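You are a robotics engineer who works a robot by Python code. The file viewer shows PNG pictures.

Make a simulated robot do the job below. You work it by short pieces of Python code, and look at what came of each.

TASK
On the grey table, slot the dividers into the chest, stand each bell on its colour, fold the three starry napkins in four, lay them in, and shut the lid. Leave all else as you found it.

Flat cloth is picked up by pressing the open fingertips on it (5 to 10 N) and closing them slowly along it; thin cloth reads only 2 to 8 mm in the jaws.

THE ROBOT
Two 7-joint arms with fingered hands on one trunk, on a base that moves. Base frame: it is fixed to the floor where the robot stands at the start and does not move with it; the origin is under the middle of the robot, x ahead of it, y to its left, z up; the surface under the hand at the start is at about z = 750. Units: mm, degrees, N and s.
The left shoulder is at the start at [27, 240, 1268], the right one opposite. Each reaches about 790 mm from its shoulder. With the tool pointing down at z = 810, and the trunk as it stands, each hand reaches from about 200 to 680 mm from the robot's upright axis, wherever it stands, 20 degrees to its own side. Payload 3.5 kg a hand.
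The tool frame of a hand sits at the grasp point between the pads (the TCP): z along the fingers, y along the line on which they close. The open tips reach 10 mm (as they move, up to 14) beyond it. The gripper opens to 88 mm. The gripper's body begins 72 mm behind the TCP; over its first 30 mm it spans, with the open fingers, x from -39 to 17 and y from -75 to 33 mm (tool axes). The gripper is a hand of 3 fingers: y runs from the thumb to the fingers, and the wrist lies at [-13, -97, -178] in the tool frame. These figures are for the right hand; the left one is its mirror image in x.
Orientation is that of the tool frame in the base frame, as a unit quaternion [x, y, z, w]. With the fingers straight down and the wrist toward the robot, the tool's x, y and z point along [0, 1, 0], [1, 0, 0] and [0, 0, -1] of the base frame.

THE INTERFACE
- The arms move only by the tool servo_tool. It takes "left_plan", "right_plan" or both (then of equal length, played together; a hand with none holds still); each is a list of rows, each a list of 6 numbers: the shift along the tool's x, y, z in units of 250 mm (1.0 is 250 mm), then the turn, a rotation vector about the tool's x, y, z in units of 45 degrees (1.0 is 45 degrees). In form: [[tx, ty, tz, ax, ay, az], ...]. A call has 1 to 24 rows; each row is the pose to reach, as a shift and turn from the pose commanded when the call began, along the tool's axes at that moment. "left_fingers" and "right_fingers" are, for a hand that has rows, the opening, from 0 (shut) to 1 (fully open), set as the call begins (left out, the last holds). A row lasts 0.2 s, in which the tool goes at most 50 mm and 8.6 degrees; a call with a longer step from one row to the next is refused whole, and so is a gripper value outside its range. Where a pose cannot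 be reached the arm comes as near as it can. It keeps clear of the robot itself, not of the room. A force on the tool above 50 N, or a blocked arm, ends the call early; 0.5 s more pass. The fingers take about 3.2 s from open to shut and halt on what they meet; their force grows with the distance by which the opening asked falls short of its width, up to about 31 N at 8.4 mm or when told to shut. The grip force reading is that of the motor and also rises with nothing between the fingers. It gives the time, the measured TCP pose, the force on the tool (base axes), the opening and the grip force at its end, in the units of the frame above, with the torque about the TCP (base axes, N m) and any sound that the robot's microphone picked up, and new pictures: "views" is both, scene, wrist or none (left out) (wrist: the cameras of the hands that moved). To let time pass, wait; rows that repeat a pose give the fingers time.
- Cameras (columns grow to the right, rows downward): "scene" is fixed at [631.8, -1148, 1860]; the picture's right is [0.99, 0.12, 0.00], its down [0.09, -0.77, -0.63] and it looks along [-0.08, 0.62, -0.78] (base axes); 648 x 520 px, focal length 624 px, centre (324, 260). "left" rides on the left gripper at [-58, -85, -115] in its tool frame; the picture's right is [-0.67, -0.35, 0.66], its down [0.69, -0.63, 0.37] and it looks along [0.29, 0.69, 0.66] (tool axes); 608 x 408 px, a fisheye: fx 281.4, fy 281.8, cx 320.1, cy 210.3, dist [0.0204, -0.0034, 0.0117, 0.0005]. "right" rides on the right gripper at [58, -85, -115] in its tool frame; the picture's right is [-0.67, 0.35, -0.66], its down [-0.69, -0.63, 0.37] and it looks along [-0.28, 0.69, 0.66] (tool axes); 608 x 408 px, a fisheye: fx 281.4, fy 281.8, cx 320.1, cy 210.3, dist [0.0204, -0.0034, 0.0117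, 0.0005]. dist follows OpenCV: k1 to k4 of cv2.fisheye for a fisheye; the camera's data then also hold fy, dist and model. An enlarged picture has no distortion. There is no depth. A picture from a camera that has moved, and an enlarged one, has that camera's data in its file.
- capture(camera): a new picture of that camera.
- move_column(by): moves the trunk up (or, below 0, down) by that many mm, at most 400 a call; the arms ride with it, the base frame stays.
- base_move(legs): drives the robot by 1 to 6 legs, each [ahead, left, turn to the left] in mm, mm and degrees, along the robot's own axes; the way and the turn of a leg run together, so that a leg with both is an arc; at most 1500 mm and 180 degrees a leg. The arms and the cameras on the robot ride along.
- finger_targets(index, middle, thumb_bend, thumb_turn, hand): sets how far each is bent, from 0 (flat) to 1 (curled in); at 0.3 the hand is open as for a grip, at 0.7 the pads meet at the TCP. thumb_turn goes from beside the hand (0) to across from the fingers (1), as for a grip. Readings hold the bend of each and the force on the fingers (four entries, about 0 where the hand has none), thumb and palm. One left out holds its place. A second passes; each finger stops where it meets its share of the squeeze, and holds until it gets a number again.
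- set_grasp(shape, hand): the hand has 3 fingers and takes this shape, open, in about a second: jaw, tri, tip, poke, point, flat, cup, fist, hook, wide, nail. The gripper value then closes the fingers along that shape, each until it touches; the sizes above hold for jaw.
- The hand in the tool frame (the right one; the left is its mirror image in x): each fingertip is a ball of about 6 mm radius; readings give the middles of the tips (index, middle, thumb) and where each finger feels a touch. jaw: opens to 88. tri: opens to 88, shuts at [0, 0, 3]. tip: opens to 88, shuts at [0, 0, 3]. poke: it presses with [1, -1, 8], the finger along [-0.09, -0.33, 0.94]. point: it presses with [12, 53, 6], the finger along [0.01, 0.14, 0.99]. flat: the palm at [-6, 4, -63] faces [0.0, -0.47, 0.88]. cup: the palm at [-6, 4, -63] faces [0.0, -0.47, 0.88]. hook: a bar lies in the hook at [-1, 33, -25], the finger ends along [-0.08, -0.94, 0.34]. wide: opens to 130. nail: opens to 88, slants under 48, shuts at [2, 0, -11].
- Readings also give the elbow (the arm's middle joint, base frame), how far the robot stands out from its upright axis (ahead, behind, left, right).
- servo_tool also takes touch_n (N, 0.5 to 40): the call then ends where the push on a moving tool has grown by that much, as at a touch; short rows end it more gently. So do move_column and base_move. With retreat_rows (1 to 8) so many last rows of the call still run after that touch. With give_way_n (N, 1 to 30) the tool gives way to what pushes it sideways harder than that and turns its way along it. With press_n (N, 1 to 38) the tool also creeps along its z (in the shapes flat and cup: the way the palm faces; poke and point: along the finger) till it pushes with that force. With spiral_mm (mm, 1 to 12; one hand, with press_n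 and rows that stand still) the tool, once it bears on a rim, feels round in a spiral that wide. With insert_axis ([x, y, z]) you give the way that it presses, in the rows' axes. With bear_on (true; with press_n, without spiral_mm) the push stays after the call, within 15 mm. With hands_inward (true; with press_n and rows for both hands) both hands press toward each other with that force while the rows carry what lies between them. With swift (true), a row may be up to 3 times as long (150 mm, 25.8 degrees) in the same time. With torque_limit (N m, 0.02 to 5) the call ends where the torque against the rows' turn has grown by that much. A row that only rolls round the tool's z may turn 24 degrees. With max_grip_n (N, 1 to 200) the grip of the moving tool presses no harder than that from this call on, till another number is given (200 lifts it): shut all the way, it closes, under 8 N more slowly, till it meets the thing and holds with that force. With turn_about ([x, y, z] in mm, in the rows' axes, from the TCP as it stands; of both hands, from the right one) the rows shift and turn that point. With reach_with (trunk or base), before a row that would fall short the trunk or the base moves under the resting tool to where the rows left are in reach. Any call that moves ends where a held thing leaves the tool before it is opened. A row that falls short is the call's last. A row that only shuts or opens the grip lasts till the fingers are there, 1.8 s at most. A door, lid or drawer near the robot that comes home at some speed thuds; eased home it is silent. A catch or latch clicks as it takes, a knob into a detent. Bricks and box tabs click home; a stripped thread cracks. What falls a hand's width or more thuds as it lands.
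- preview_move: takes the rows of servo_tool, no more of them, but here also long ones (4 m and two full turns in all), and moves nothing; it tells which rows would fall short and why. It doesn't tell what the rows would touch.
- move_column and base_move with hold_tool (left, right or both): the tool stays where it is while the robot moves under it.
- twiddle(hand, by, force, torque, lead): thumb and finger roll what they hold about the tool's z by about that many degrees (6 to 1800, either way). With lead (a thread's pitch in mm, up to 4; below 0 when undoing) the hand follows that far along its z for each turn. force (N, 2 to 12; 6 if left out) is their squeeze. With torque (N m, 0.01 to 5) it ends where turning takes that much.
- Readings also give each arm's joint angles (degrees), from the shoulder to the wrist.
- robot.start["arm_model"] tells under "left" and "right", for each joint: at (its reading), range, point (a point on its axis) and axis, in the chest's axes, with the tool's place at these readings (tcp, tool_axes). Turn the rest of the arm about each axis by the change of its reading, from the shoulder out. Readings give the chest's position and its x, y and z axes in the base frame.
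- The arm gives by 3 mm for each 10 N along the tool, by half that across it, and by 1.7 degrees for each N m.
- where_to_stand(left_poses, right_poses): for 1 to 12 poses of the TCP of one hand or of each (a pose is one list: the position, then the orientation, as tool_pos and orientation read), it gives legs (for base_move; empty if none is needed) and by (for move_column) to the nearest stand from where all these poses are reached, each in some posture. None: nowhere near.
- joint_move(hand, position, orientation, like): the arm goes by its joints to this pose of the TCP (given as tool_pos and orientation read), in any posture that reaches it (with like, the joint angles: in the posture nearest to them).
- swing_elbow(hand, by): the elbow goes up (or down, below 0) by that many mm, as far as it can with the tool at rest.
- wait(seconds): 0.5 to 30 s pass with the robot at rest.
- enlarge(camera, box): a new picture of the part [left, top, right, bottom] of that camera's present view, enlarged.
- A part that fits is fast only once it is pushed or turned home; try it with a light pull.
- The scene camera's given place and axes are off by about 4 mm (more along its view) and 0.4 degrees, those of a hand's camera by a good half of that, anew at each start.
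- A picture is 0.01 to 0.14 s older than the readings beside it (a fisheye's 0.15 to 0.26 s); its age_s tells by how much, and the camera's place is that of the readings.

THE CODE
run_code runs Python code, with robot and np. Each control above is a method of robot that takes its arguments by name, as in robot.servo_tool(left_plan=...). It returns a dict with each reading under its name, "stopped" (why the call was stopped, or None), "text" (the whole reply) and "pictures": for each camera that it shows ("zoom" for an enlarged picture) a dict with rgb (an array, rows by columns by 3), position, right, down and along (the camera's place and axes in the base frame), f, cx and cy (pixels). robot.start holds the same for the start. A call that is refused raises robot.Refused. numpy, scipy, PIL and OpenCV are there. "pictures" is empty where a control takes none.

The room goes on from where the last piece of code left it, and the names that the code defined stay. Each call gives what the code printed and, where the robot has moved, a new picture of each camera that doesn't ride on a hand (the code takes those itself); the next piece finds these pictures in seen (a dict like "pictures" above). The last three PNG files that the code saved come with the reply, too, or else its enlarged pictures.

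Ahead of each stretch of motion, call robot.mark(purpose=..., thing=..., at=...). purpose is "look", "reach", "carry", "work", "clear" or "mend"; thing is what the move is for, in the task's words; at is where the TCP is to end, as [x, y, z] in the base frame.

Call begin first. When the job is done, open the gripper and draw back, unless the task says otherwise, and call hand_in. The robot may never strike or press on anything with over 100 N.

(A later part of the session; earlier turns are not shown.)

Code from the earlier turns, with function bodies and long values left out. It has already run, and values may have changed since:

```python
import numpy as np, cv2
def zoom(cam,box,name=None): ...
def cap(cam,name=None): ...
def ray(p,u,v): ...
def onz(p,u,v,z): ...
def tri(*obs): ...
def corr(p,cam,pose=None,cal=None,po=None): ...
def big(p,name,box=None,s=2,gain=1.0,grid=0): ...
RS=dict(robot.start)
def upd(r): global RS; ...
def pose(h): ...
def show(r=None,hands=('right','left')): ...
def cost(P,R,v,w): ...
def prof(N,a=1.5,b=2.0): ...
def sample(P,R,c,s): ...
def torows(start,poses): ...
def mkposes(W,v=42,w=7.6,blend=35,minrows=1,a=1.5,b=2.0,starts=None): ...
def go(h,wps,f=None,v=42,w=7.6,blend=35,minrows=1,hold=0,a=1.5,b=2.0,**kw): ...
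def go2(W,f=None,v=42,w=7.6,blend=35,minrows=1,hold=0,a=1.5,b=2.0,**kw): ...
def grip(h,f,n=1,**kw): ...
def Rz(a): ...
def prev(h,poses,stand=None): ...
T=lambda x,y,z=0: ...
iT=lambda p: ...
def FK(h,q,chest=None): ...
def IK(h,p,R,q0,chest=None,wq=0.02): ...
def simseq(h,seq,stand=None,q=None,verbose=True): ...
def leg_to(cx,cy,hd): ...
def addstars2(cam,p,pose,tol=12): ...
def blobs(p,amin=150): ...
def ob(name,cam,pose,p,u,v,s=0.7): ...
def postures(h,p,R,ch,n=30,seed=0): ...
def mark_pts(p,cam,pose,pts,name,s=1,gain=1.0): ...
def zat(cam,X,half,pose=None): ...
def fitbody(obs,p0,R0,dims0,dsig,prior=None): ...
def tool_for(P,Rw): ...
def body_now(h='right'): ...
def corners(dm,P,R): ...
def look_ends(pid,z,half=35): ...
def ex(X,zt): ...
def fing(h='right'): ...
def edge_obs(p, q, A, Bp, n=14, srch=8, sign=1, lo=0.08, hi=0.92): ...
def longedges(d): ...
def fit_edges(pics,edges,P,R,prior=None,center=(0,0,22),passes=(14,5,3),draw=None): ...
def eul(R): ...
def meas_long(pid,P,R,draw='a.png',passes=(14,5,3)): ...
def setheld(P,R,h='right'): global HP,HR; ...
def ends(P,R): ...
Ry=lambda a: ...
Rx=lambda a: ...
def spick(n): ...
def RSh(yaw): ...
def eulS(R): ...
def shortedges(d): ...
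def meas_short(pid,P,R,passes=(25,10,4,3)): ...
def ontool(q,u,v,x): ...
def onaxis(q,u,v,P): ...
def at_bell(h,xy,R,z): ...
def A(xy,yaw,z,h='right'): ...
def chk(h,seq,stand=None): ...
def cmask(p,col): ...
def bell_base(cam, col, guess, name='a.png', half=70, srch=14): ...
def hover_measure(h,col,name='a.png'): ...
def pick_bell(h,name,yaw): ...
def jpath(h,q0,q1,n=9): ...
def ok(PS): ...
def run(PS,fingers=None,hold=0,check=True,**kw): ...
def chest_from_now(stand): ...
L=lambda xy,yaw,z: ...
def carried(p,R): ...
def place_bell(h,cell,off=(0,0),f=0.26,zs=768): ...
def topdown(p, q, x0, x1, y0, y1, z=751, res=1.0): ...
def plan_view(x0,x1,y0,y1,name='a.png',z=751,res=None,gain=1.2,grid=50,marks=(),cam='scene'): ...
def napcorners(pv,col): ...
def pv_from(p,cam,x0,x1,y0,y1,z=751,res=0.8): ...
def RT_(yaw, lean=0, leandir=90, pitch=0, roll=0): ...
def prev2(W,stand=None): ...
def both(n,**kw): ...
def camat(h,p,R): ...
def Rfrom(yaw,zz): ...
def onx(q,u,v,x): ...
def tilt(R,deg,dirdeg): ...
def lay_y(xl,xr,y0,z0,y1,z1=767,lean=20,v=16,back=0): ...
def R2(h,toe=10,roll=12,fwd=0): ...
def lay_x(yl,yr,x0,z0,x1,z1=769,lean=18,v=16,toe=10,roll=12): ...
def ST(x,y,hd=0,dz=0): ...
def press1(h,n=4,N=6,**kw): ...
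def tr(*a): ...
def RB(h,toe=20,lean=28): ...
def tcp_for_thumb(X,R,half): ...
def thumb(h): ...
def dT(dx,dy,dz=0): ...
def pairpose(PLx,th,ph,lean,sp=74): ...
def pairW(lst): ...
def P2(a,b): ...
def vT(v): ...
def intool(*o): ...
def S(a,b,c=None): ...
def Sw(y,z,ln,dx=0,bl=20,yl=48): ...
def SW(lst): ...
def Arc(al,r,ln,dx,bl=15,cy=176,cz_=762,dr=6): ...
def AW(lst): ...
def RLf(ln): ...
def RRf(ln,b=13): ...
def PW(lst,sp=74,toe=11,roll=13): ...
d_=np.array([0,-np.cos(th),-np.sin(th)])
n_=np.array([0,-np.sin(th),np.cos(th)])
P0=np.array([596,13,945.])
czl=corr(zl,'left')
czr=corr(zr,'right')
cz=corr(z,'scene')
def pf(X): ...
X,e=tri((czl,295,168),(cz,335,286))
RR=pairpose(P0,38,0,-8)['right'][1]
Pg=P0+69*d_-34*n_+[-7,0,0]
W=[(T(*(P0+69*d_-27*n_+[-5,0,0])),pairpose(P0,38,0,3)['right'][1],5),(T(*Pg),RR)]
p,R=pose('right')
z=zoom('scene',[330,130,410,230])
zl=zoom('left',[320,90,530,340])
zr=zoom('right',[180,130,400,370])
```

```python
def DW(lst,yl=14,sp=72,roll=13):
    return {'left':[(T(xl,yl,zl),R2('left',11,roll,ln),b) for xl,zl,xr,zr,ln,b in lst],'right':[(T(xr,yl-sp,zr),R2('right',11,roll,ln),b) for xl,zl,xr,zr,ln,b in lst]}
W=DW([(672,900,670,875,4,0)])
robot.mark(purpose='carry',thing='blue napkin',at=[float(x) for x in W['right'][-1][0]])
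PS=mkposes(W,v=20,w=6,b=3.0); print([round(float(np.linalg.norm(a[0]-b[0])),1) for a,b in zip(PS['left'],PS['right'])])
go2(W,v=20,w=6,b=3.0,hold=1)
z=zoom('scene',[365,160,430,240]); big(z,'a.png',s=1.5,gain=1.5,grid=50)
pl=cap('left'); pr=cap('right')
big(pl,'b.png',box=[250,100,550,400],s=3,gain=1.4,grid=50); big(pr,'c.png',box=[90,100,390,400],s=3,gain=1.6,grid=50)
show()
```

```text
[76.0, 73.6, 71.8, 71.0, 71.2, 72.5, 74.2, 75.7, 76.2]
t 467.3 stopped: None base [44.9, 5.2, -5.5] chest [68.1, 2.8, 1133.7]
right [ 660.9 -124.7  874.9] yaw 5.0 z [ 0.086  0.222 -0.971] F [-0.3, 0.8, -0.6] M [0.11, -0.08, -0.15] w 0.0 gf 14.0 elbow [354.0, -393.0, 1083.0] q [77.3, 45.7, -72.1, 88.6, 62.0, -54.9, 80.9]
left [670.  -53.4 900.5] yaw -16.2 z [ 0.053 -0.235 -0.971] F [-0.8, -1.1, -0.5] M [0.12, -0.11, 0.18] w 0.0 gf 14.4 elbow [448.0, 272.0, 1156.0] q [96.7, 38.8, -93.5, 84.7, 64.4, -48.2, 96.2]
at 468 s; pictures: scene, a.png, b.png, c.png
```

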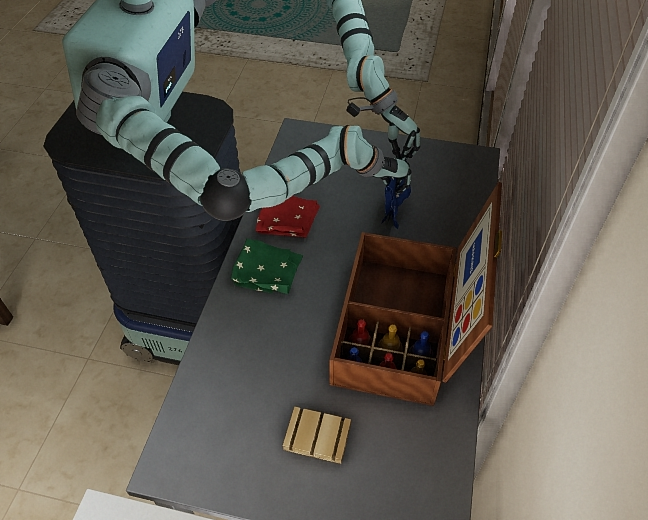

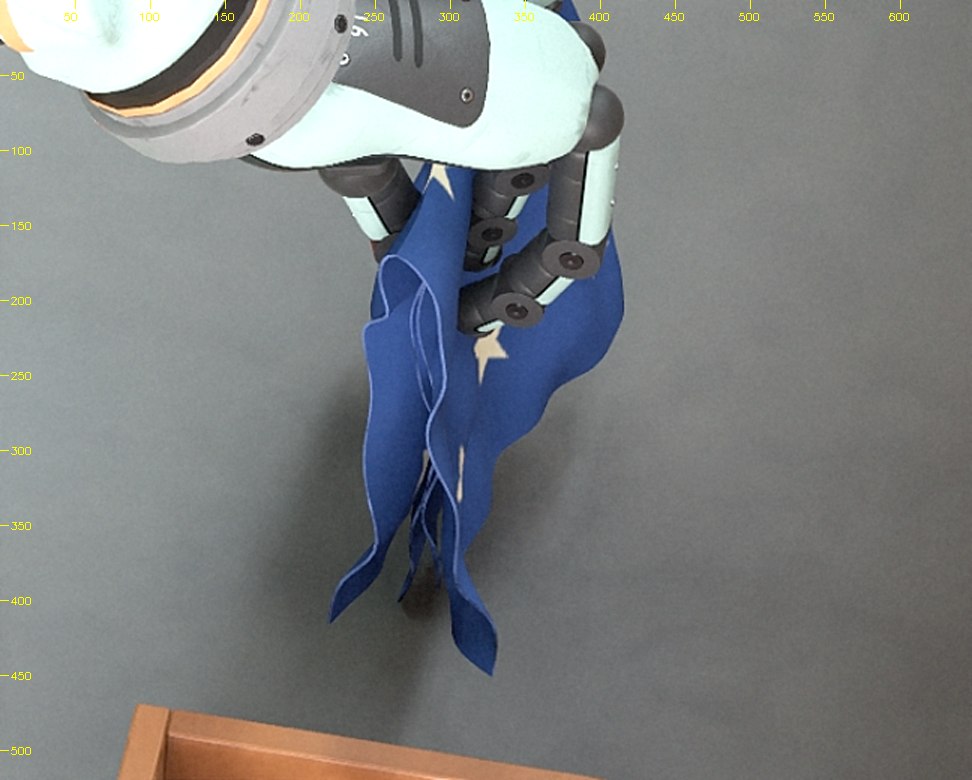

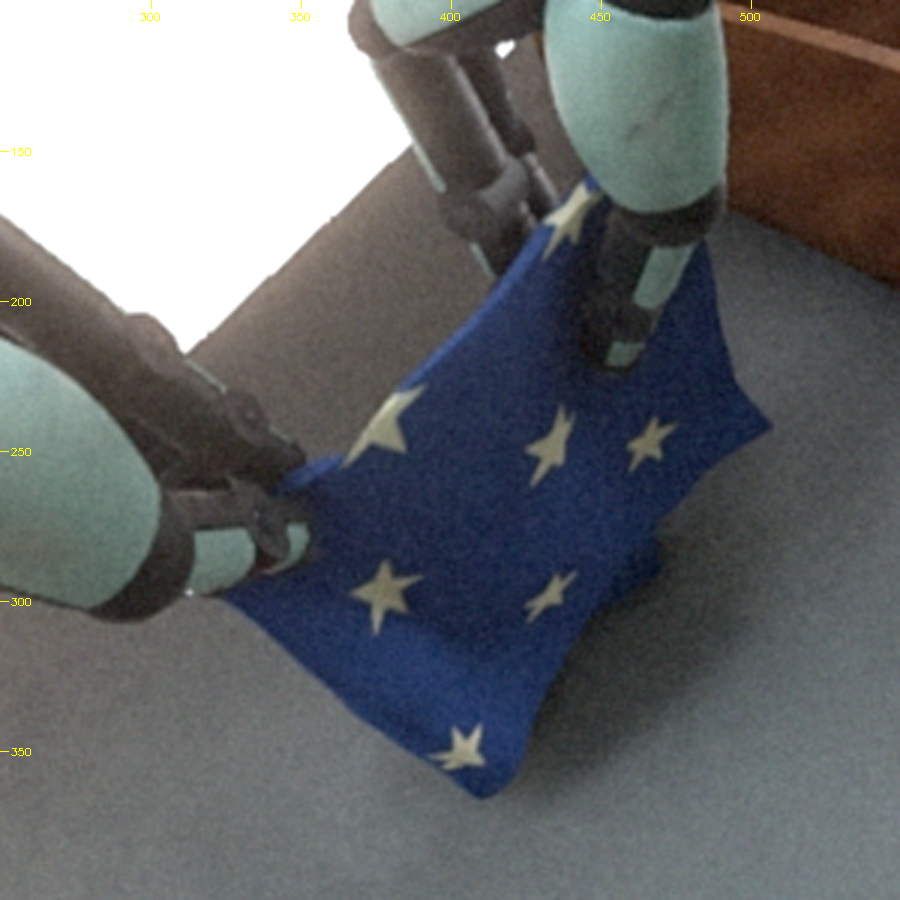

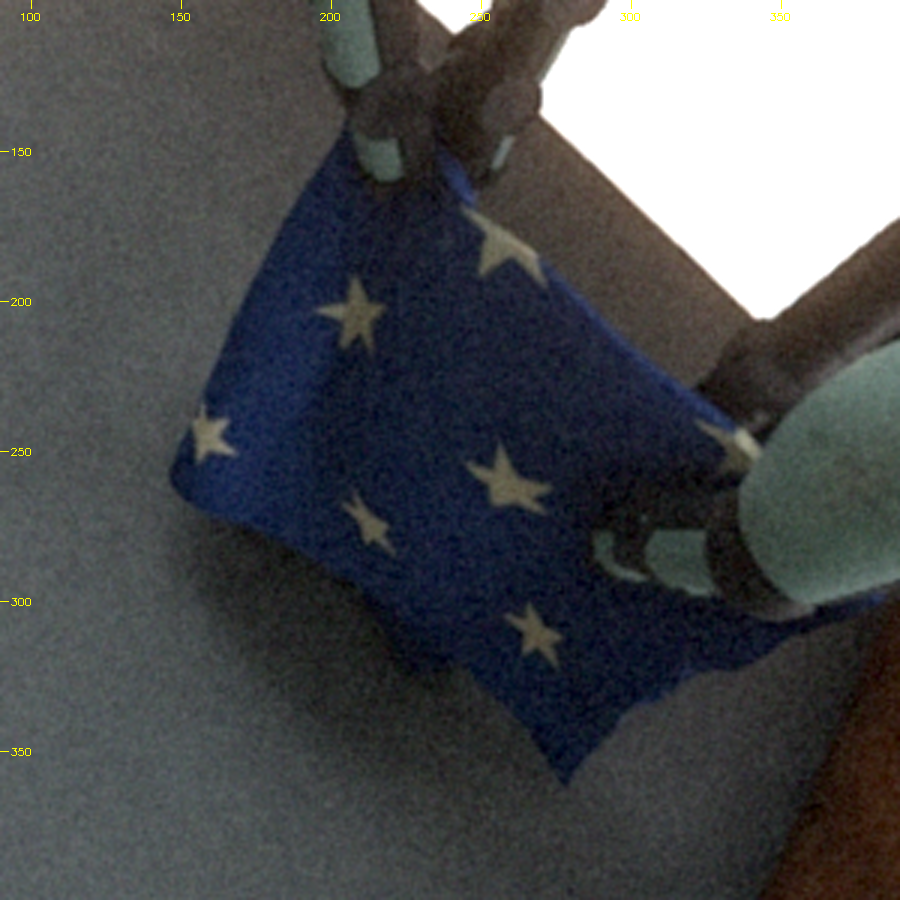

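```python
cr=corr(pr,'right'); cl=corr(pl,'left'); cz=corr(z,'scene')
print('near outer',tr((cl,507,241),(cr,279,361)),tr((cz,220,415),(cr,279,361)))
print('near inner',tr((cl,470,289),(cr,229,324)),tr((cz,266,401),(cr,229,324)),tr((cz,266,401),(cl,470,289)))
print('stars',tr((cl,404,349),(cr,160,245)),tr((cl,433,298),(cr,213,274)),tr((cl,466,247),(cr,268,312)))
print('r2',tr((cl,378,298),(cr,208,205)),tr((cl,433,248),(cr,259,262)),'crest',tr((cl,378,242),(cr,258,182)),tr((cl,440,172),(cr,335,248)))
for nm,uv in [('far outer',(329,450)),('far inner',(292,392))]:
    print(nm,[iT(onz(cz,*uv,zz)).round() for zz in (760,770,780,790,800)])
print(iT(pose('left')[0]),iT(pose('right')[0]))
```

```text
near outer (array([650., -96., 793.]), [0.3, 0.3]) (array([651., -97., 789.]), [0.2, 0.2])
near inner (array([658., -51., 760.]), [0.2, 0.2]) (array([662., -51., 750.]), [0.3, 0.3]) (array([662., -53., 751.]), [0.6, 0.6])
stars (array([644.,  25., 804.]), [0.7, 0.7]) (array([657., -17., 811.]), [0.4, 0.4]) (array([665., -64., 813.]), [0.9, 0.9])
r2 (array([665.,  11., 854.]), [0.5, 0.5]) (array([660., -36., 857.]), [0.9, 0.9]) crest (array([660., -11., 902.]), [0.3, 0.3]) (array([656., -58., 910.]), [0.9, 0.9])
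far outer [array([690., -79., 760.]), array([690., -88., 770.]), array([691., -97., 780.]), array([ 691., -107.,  790.]), array([ 692., -116.,  800.])]
far inner [array([672., -54., 760.]), array([673., -63., 770.]), array([673., -72., 780.]), array([674., -82., 790.]), array([675., -91., 800.])]
[671.979  13.995 900.5  ] [670.068 -57.858 874.9  ]
at 468 s; pictures: none, as the robot has not moved
```

```python
def TW(lst):
    W={'left':[],'right':[]}
    for x,y,z,th,ln,b in lst:
        a=np.radians(th); off=np.array([0,-72*np.cos(a)+25*np.sin(a),-72*np.sin(a)-25*np.cos(a)])
        pp=pairpose((x,y,z),th,0,ln)
        W['left'].append((T(x,y,z),pp['left'][1],b)); W['right'].append((T(*(np.array([x,y,z])+off)),pp['right'][1],b))
    return W
W=TW([(620,60,922,-6,2,30),(500,150,905,-20,0,0)])
robot.mark(purpose='mend',thing='blue napkin',at=[float(x) for x in W['left'][-1][0]])
go2(W,v=24,w=6,b=3.0,hold=2)
z=zoom('scene',[295,115,385,205]); big(z,'a.png',s=1.5,gain=1.5,grid=50)
pl=cap('left'); pr=cap('right')
big(pl,'b.png',box=[250,100,550,400],s=3,gain=1.4,grid=50); big(pr,'c.png',box=[90,100,390,400],s=3,gain=1.6,grid=50)
show()
```

```text
t 471.2 stopped: None base [44.9, 5.2, -5.5] chest [67.5, 4.7, 1133.2]
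right [504.8  23.3 904.7] yaw 5.4 z [-0.006 -0.108 -0.994] F [-1.6, 1.2, 0.8] M [-0.08, -0.08, -0.04] w 0.0 gf 13.6 elbow [403.0, -264.0, 1130.0] q [95.0, 24.2, -81.7, 105.5, 83.0, -106.8, 124.9]
left [513.1  99.6 905.2] yaw -14.9 z [-0.061 -0.556 -0.829] F [-0.2, -1.0, -0.8] M [0.28, -0.09, 0.16] w 0.0 gf 13.6 elbow [325.0, 477.0, 1146.0] q [71.3, 81.3, -81.8, 130.0, 37.3, -30.8, 110.7]
at 471 s; pictures: scene, a.png, b.png, c.png
```

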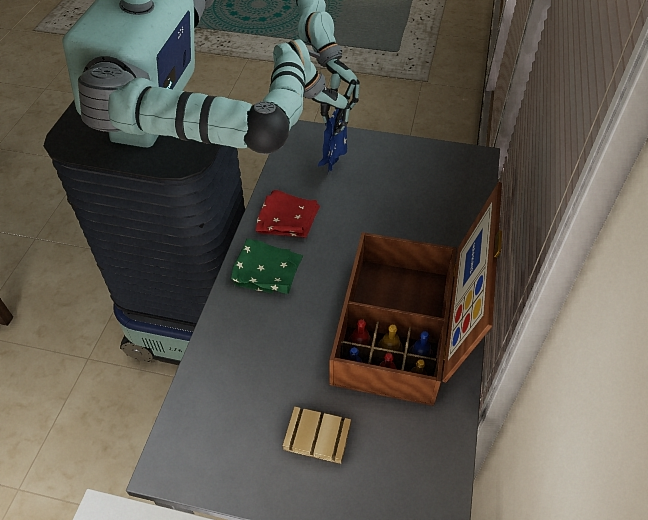

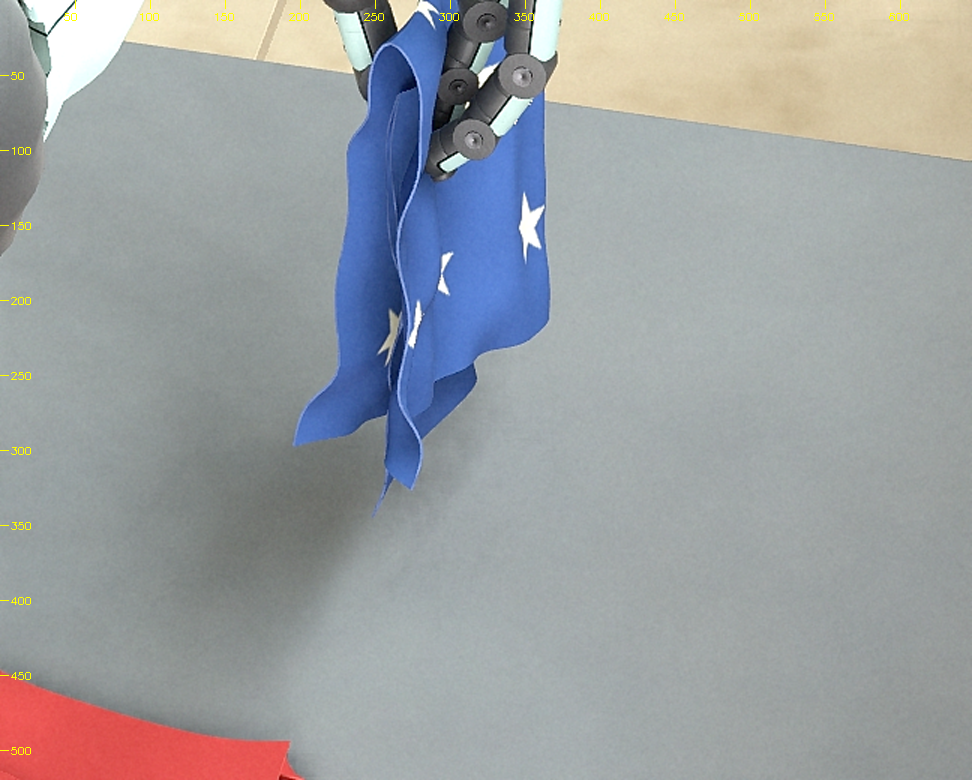

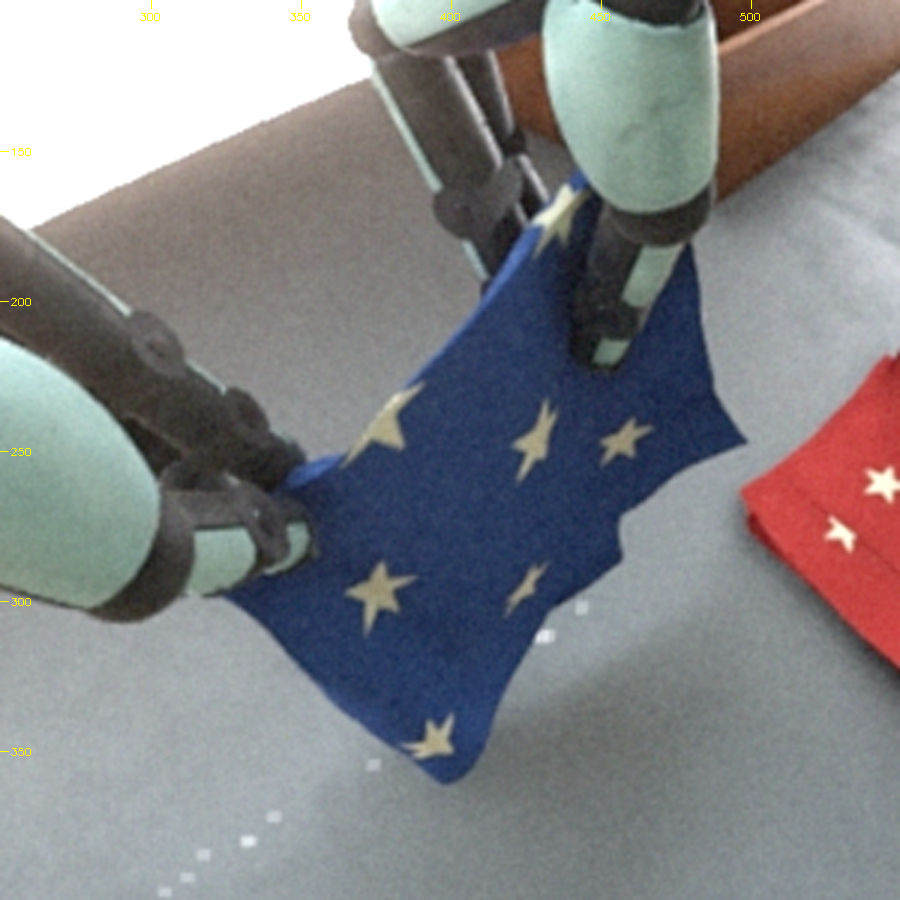

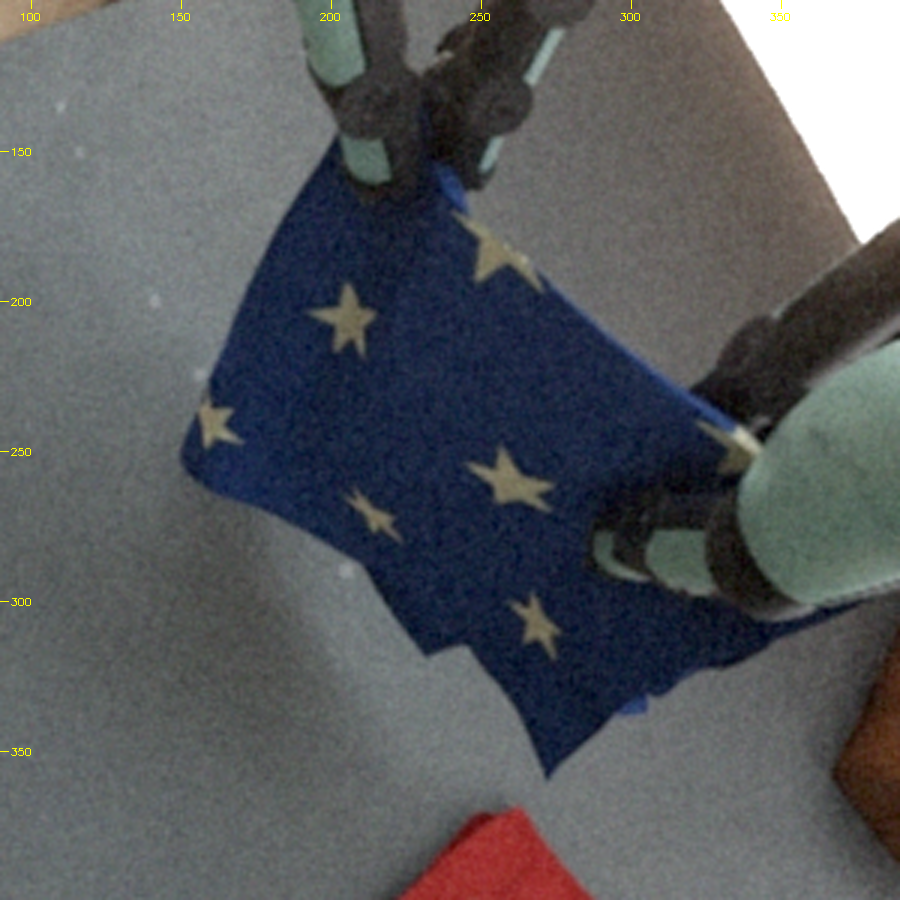

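```python
cr=corr(pr,'right'); cl=corr(pl,'left'); cz=corr(z,'scene')
print('near outer',tr((cl,498,247),(cr,272,359),(cz,196,296)))
print('near inner',tr((cl,457,286),(cr,232,319),(cz,249,344)))
print('near loop',tr((cl,399,361),(cr,150,255)))
print('stars',tr((cl,394,346),(cr,162,241)),tr((cl,425,296),(cr,215,272)),tr((cl,458,247),(cr,269,308)))
print('far outer?',tr((cr,305,337),(cz,275,326)))
for nm,uv in [('far outer',(275,326)),('far inner',(318,252)),('far loop',(366,214)),('far star',(353,151))]:
    print(nm,[iT(onz(cz,*uv,zz)).round() for zz in (770,780,790,800,810,820)])
print(iT(pose('left')[0]),iT(pose('right')[0]))
```

```text
near outer (array([474.,  12., 836.]), [0.7, 0.4, 0.6])
near inner (array([490.,  39., 787.]), [0.2, 0.2, 0.1])
near loop (array([471., 126., 771.]), [0.5, 0.5])
stars (array([474., 130., 808.]), [0.2, 0.2]) (array([486.,  90., 828.]), [0.2, 0.2]) (array([493.,  49., 850.]), [0.0, 0.0])
far outer? (array([509.,   0., 837.]), [0.5, 0.5])
far outer [array([495.,  70., 770.]), array([497.,  60., 780.]), array([499.,  49., 790.]), array([501.,  39., 800.]), array([504.,  28., 810.]), array([506.,  18., 820.])]
far inner [array([503., 122., 770.]), array([505., 111., 780.]), array([507., 100., 790.]), array([510.,  89., 800.]), array([512.,  78., 810.]), array([514.,  67., 820.])]
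far loop [array([519., 151., 770.]), array([521., 140., 780.]), array([523., 129., 790.]), array([525., 118., 800.]), array([527., 107., 810.]), array([529.,  95., 820.])]
far star [array([504., 193., 770.]), array([507., 181., 780.]), array([509., 170., 790.]), array([511., 158., 800.]), array([513., 146., 810.]), array([515., 135., 820.])]
[500.54  150.505 905.2  ] [499.926  73.758 904.7  ]
at 471 s; pictures: none, as the robot has not moved
```

```python
W=TW([(500,150,888,-20,0,4),(520,150,881,-20,-2,8),(543,150,873,-20,0,0)])
robot.mark(purpose='mend',thing='blue napkin',at=[float(x) for x in W['left'][-1][0]])
go2(W,v=12,hold=1)
z=zoom('scene',[300,120,390,210]); big(z,'a.png',s=1.5,gain=1.5,grid=50)
pl=cap('left'); pr=cap('right')
big(pl,'b.png',box=[250,100,550,400],s=3,gain=1.4,grid=50); big(pr,'c.png',box=[90,100,390,400],s=3,gain=1.6,grid=50)
```

```text
at 474 s; pictures: scene, a.png, b.png, c.png
```

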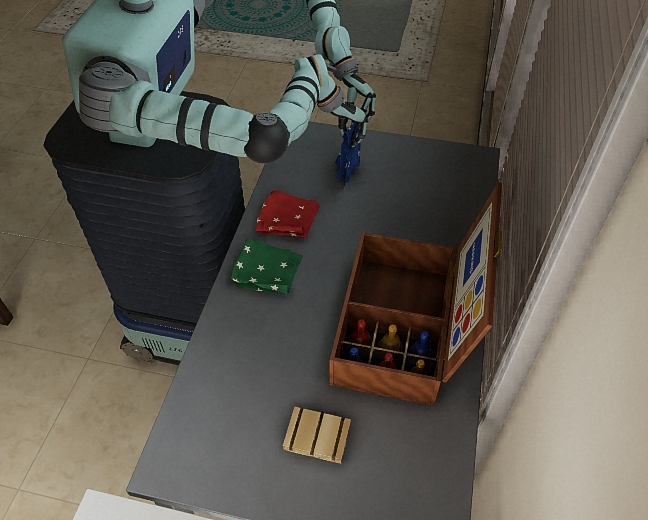

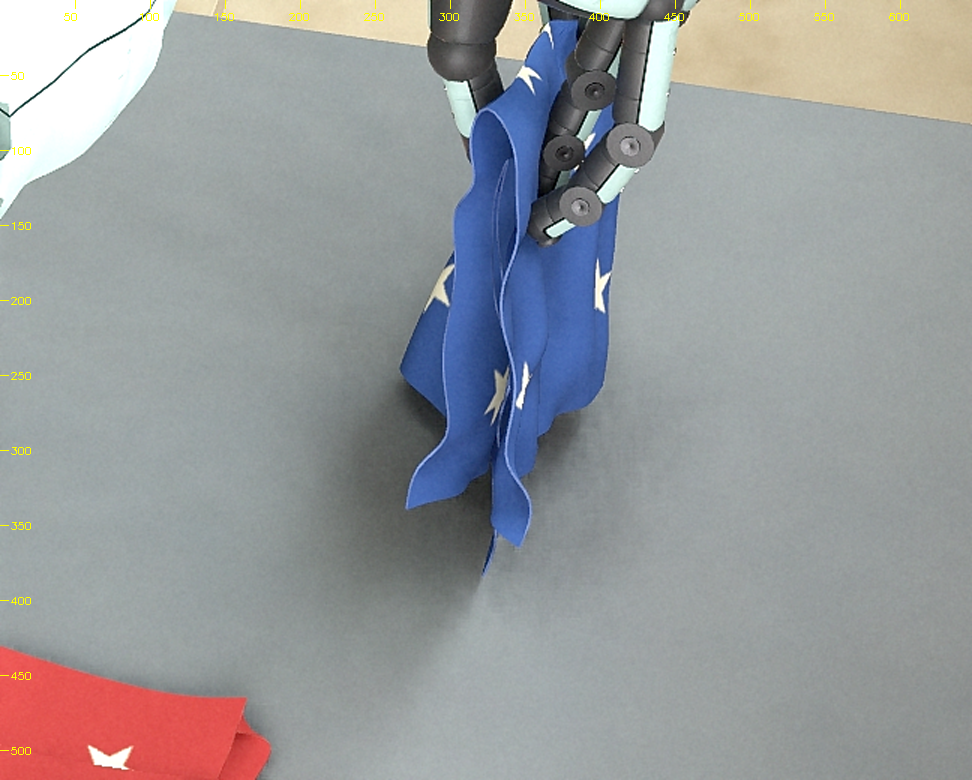

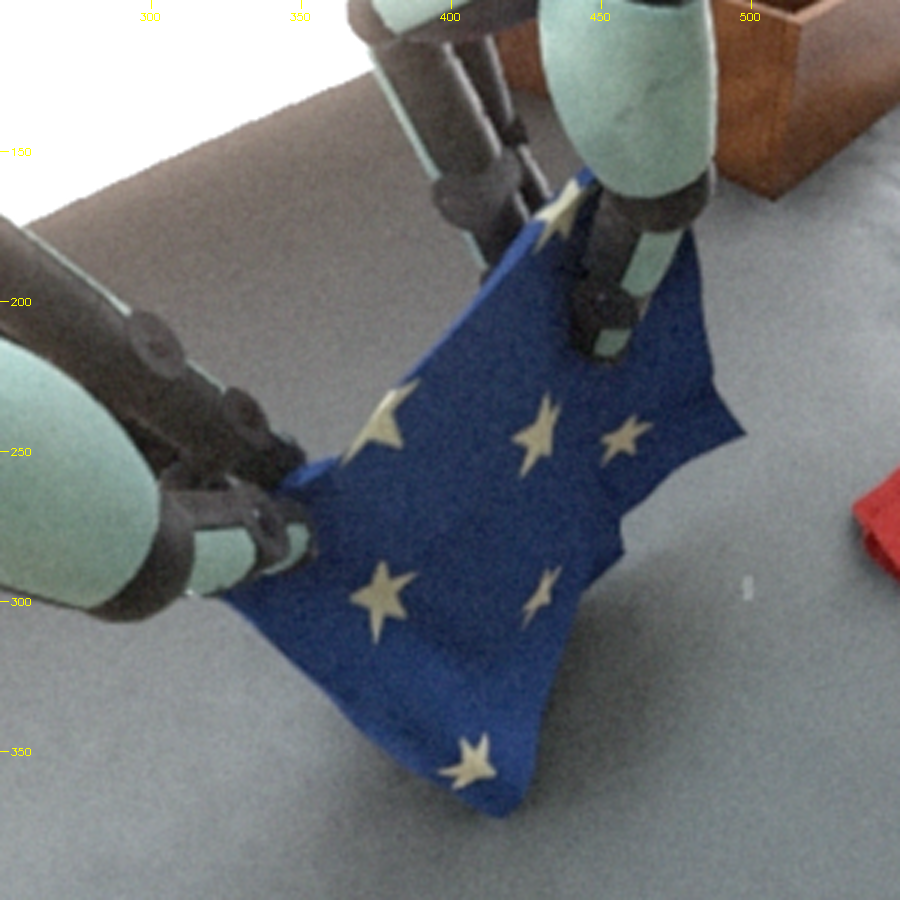

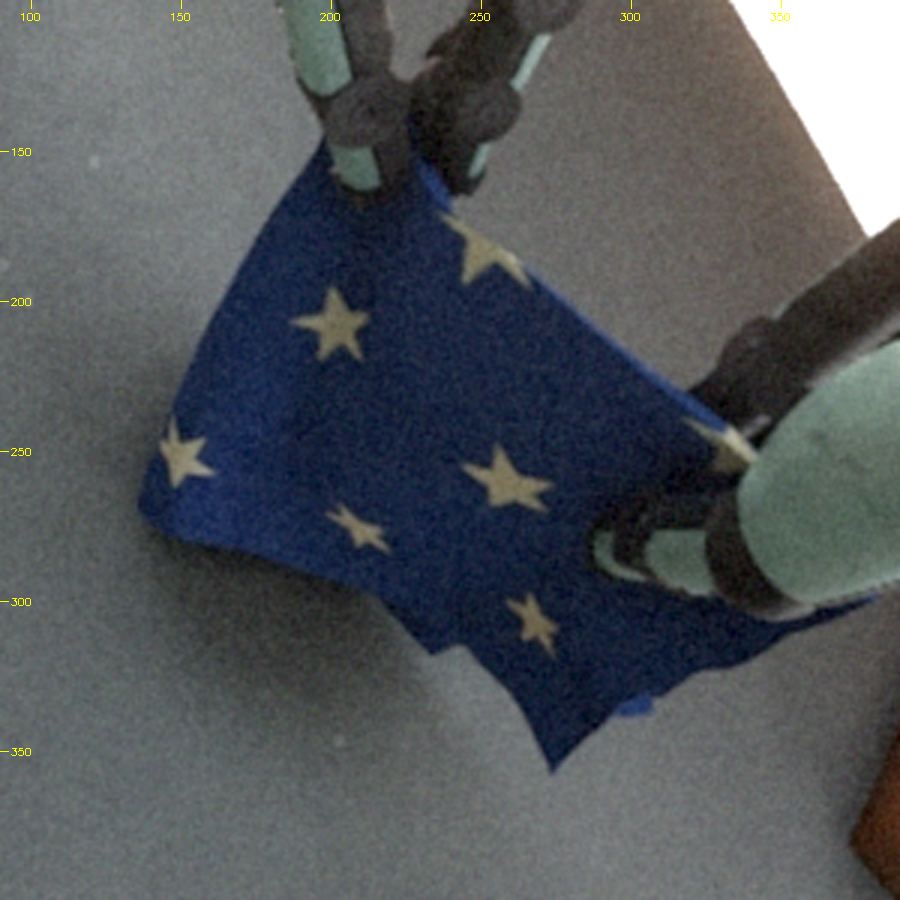

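```python
W=TW([(538,150,868,-20,8,4),(522,150,858,-18,12,8),(515,150,845,-15,10,0)])
robot.mark(purpose='mend',thing='blue napkin',at=[float(x) for x in W['left'][-1][0]])
go2(W,v=12,w=5,hold=1)
z=zoom('scene',[295,125,385,215]); big(z,'a.png',s=1.5,gain=1.5,grid=50)
pl=cap('left'); pr=cap('right')
big(pl,'b.png',box=[250,100,550,400],s=3,gain=1.4,grid=50); big(pr,'c.png',box=[90,100,390,400],s=3,gain=1.6,grid=50)
```

```text
at 476 s; pictures: scene, a.png, b.png, c.png
```

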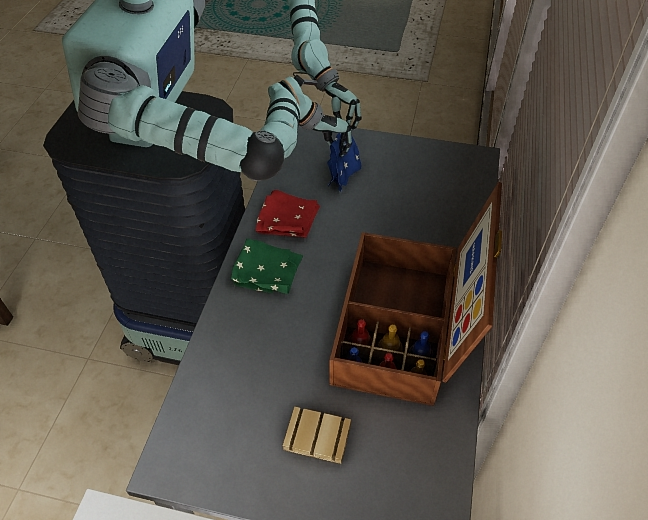

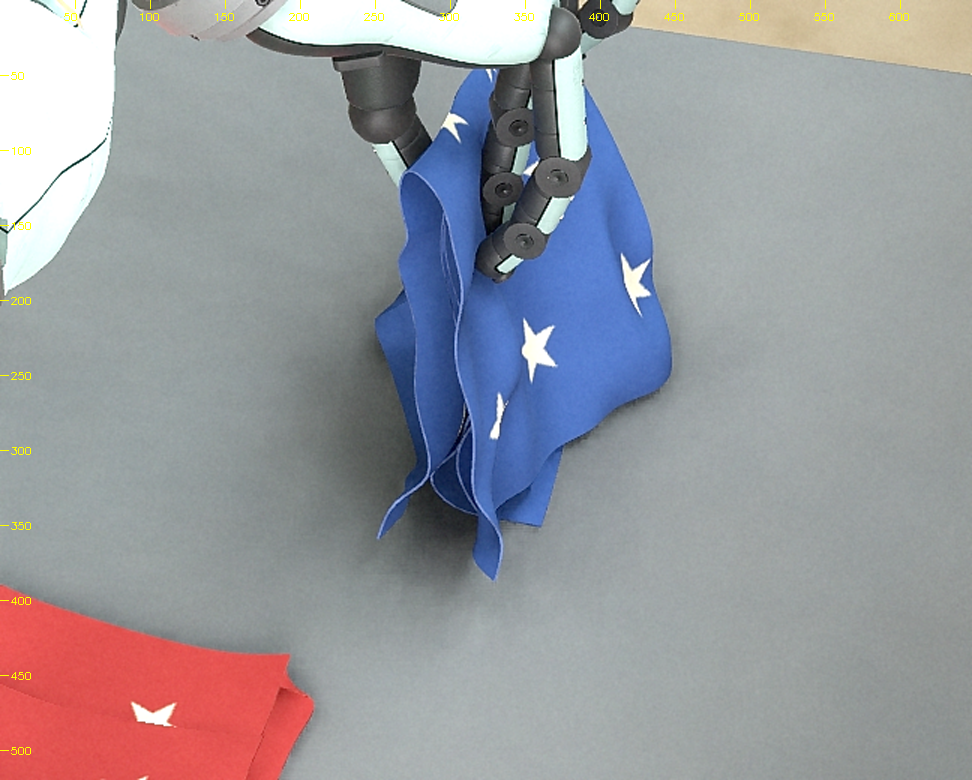

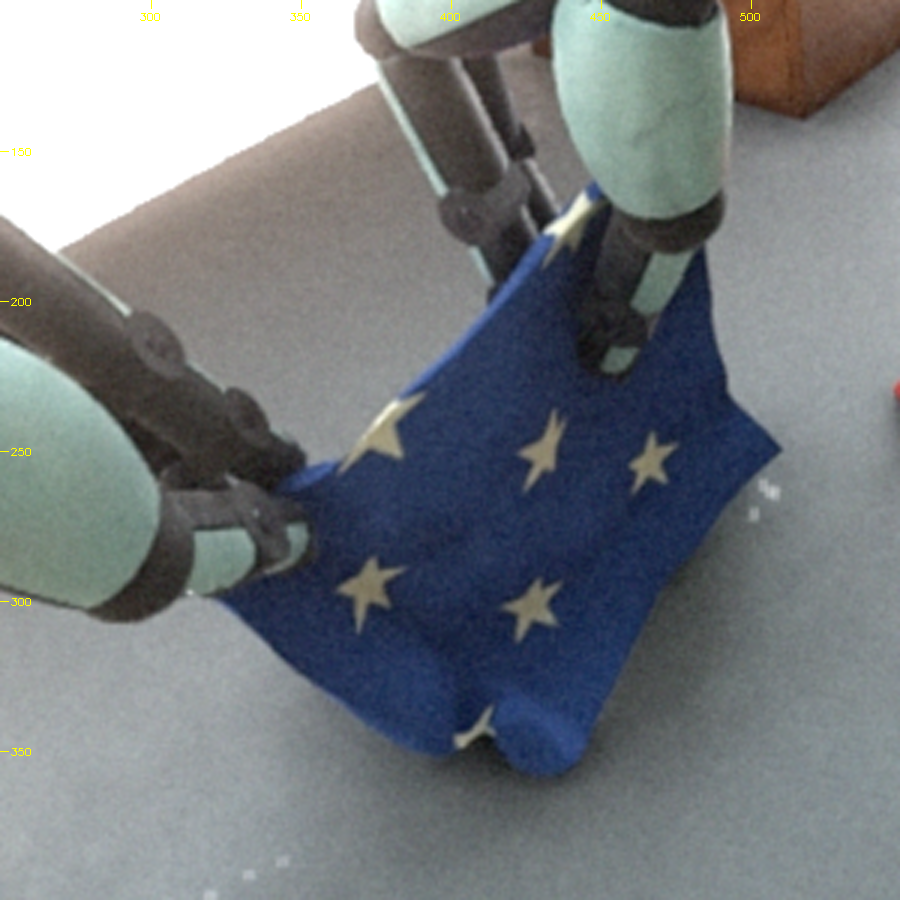

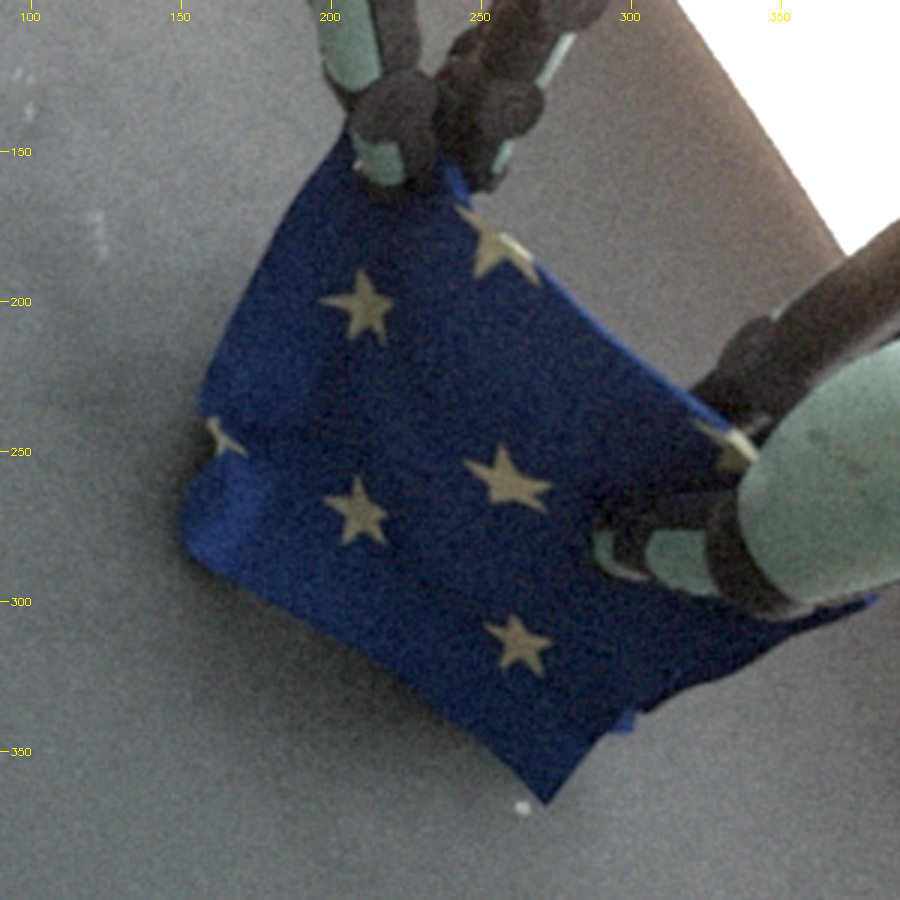

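```python
W=TW([(538,150,836,-15,0,8),(540,150,815,-16,0,8),(528,150,795,-18,2,8),(530,150,778,-20,0,0)])
robot.mark(purpose='mend',thing='blue napkin',at=[float(x) for x in W['left'][-1][0]])
go2(W,v=13,w=5,hold=1)
z=zoom('scene',[280,130,400,230]); big(z,'a.png',s=1.5,gain=1.5,grid=50)
pl=cap('left'); pr=cap('right')
big(pl,'b.png',s=2,gain=1.4,grid=50); big(pr,'c.png',s=2,gain=1.6,grid=50)
show()
```

```text
t 477.9 stopped: None base [44.9, 5.2, -5.5] chest [67.0, 4.8, 1134.0]
right [534.4  20.1 779.2] yaw 5.3 z [-0.009 -0.102 -0.995] F [-0.9, -0.1, 1.9] M [0.4, 0.05, 0.04] w 0.0 gf 13.5 elbow [390.0, -253.0, 1052.0] q [82.7, 17.9, -89.5, 89.5, 62.3, -89.9, 115.6]
left [542.7  96.4 778.2] yaw -14.9 z [-0.054 -0.557 -0.829] F [-1.4, -0.2, -0.3] M [0.0, -0.09, 0.16] w 0.0 gf 13.7 elbow [335.0, 451.0, 1045.0] q [53.2, 65.3, -76.8, 109.1, 18.6, -22.1, 108.2]
at 478 s; pictures: scene, a.png, b.png, c.png
```

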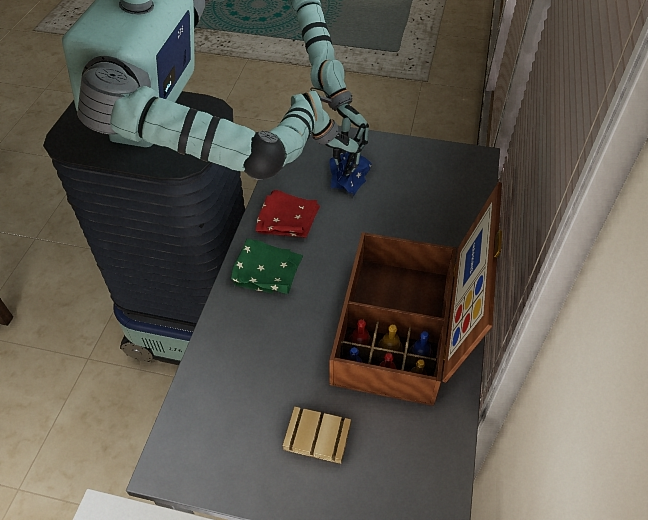

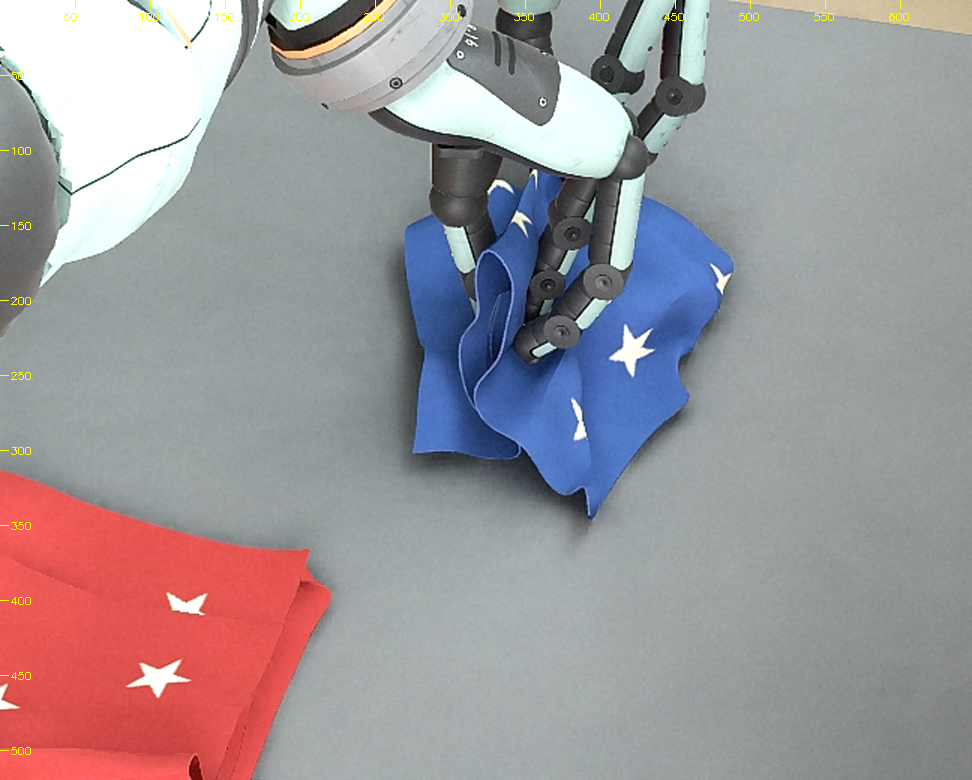

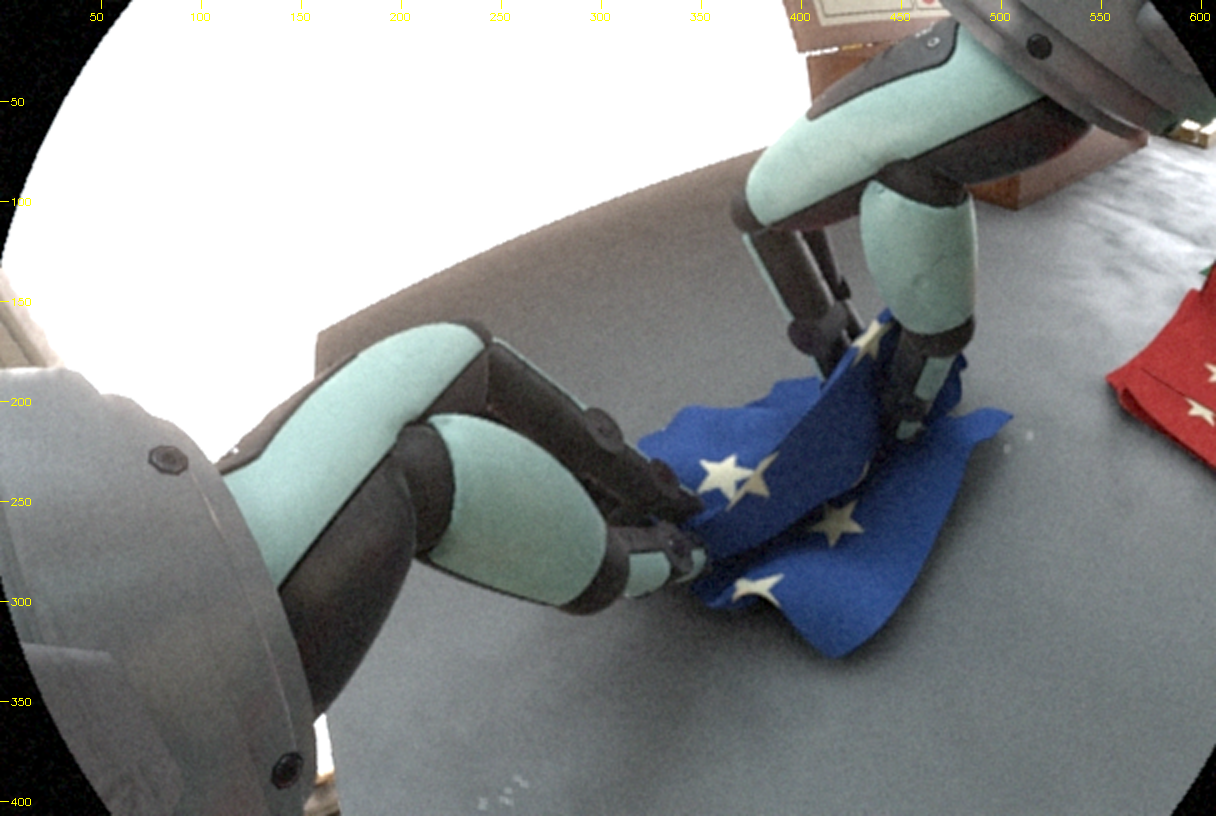

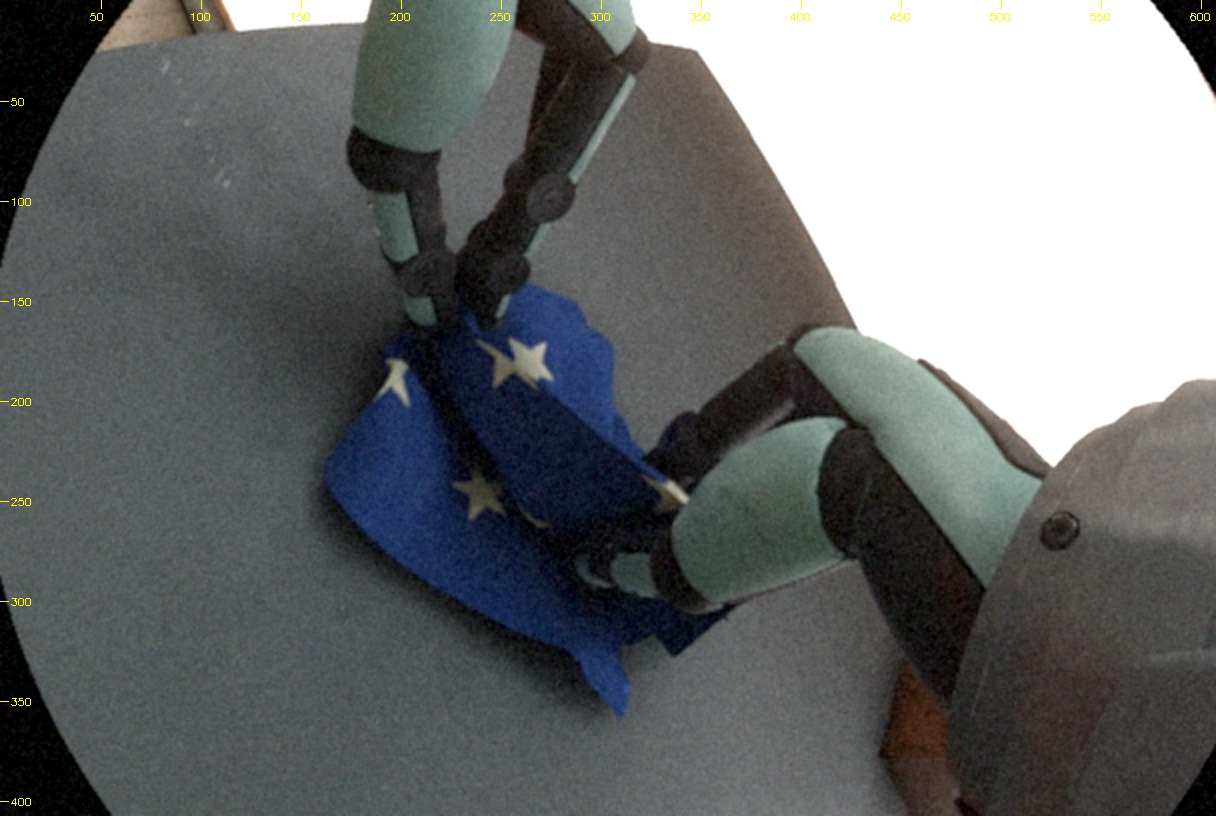

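```python
cr=corr(pr,'right'); cl=corr(pl,'left'); cz=corr(z,'scene')
print('D',tr((cl,507,207),(cr,311,357),(cz,276,301)))
print('D end edge',tr((cl,487,214),(cr,285,326)),'D side edge',tr((cz,343,305),(cr,338,328)))
print('near loop',tr((cl,417,328),(cr,162,238)))
for nm,uv in [('A',(394,345)),('A side',(380,330)),('A end',(458,268)),('star c',(386,280)),('star b',(421,233))]:
    print(nm,[iT(onz(cz,*uv,zz)).round() for zz in (752,760,770,780)])
zs=zoom('scene',[322,160,378,205]); big(zs,'a.png',s=1.7,gain=1.5,grid=50)
zl=zoom('left',[370,140,530,260]); big(zl,'b.png',s=1.5,gain=1.5,grid=50)
zr=zoom('right',[250,270,400,380]); big(zr,'c.png',s=1.5,gain=1.6,grid=50)
```

```text
D (array([503.,  22., 760.]), [0.8, 0.8, 0.1])
D end edge (array([494.,  65., 784.]), [2.4, 2.4]) D side edge (array([534.,  20., 764.]), [2.7, 2.7])
near loop (array([482., 131., 753.]), [0.8, 0.8])
A [array([563.,  13., 752.]), array([565.,   5., 760.]), array([566.,  -5., 770.]), array([568., -15., 780.])]
A side [array([555.,  21., 752.]), array([556.,  13., 760.]), array([558.,   3., 770.]), array([560.,  -6., 780.])]
A end [array([584.,  72., 752.]), array([585.,  63., 760.]), array([586.,  53., 770.]), array([588.,  43., 780.])]
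star c [array([551.,  56., 752.]), array([552.,  47., 760.]), array([554.,  37., 770.]), array([556.,  27., 780.])]
star b [array([561.,  92., 752.]), array([563.,  84., 760.]), array([564.,  73., 770.]), array([566.,  63., 780.])]
at 478 s; pictures: a.png, b.png, c.png
```

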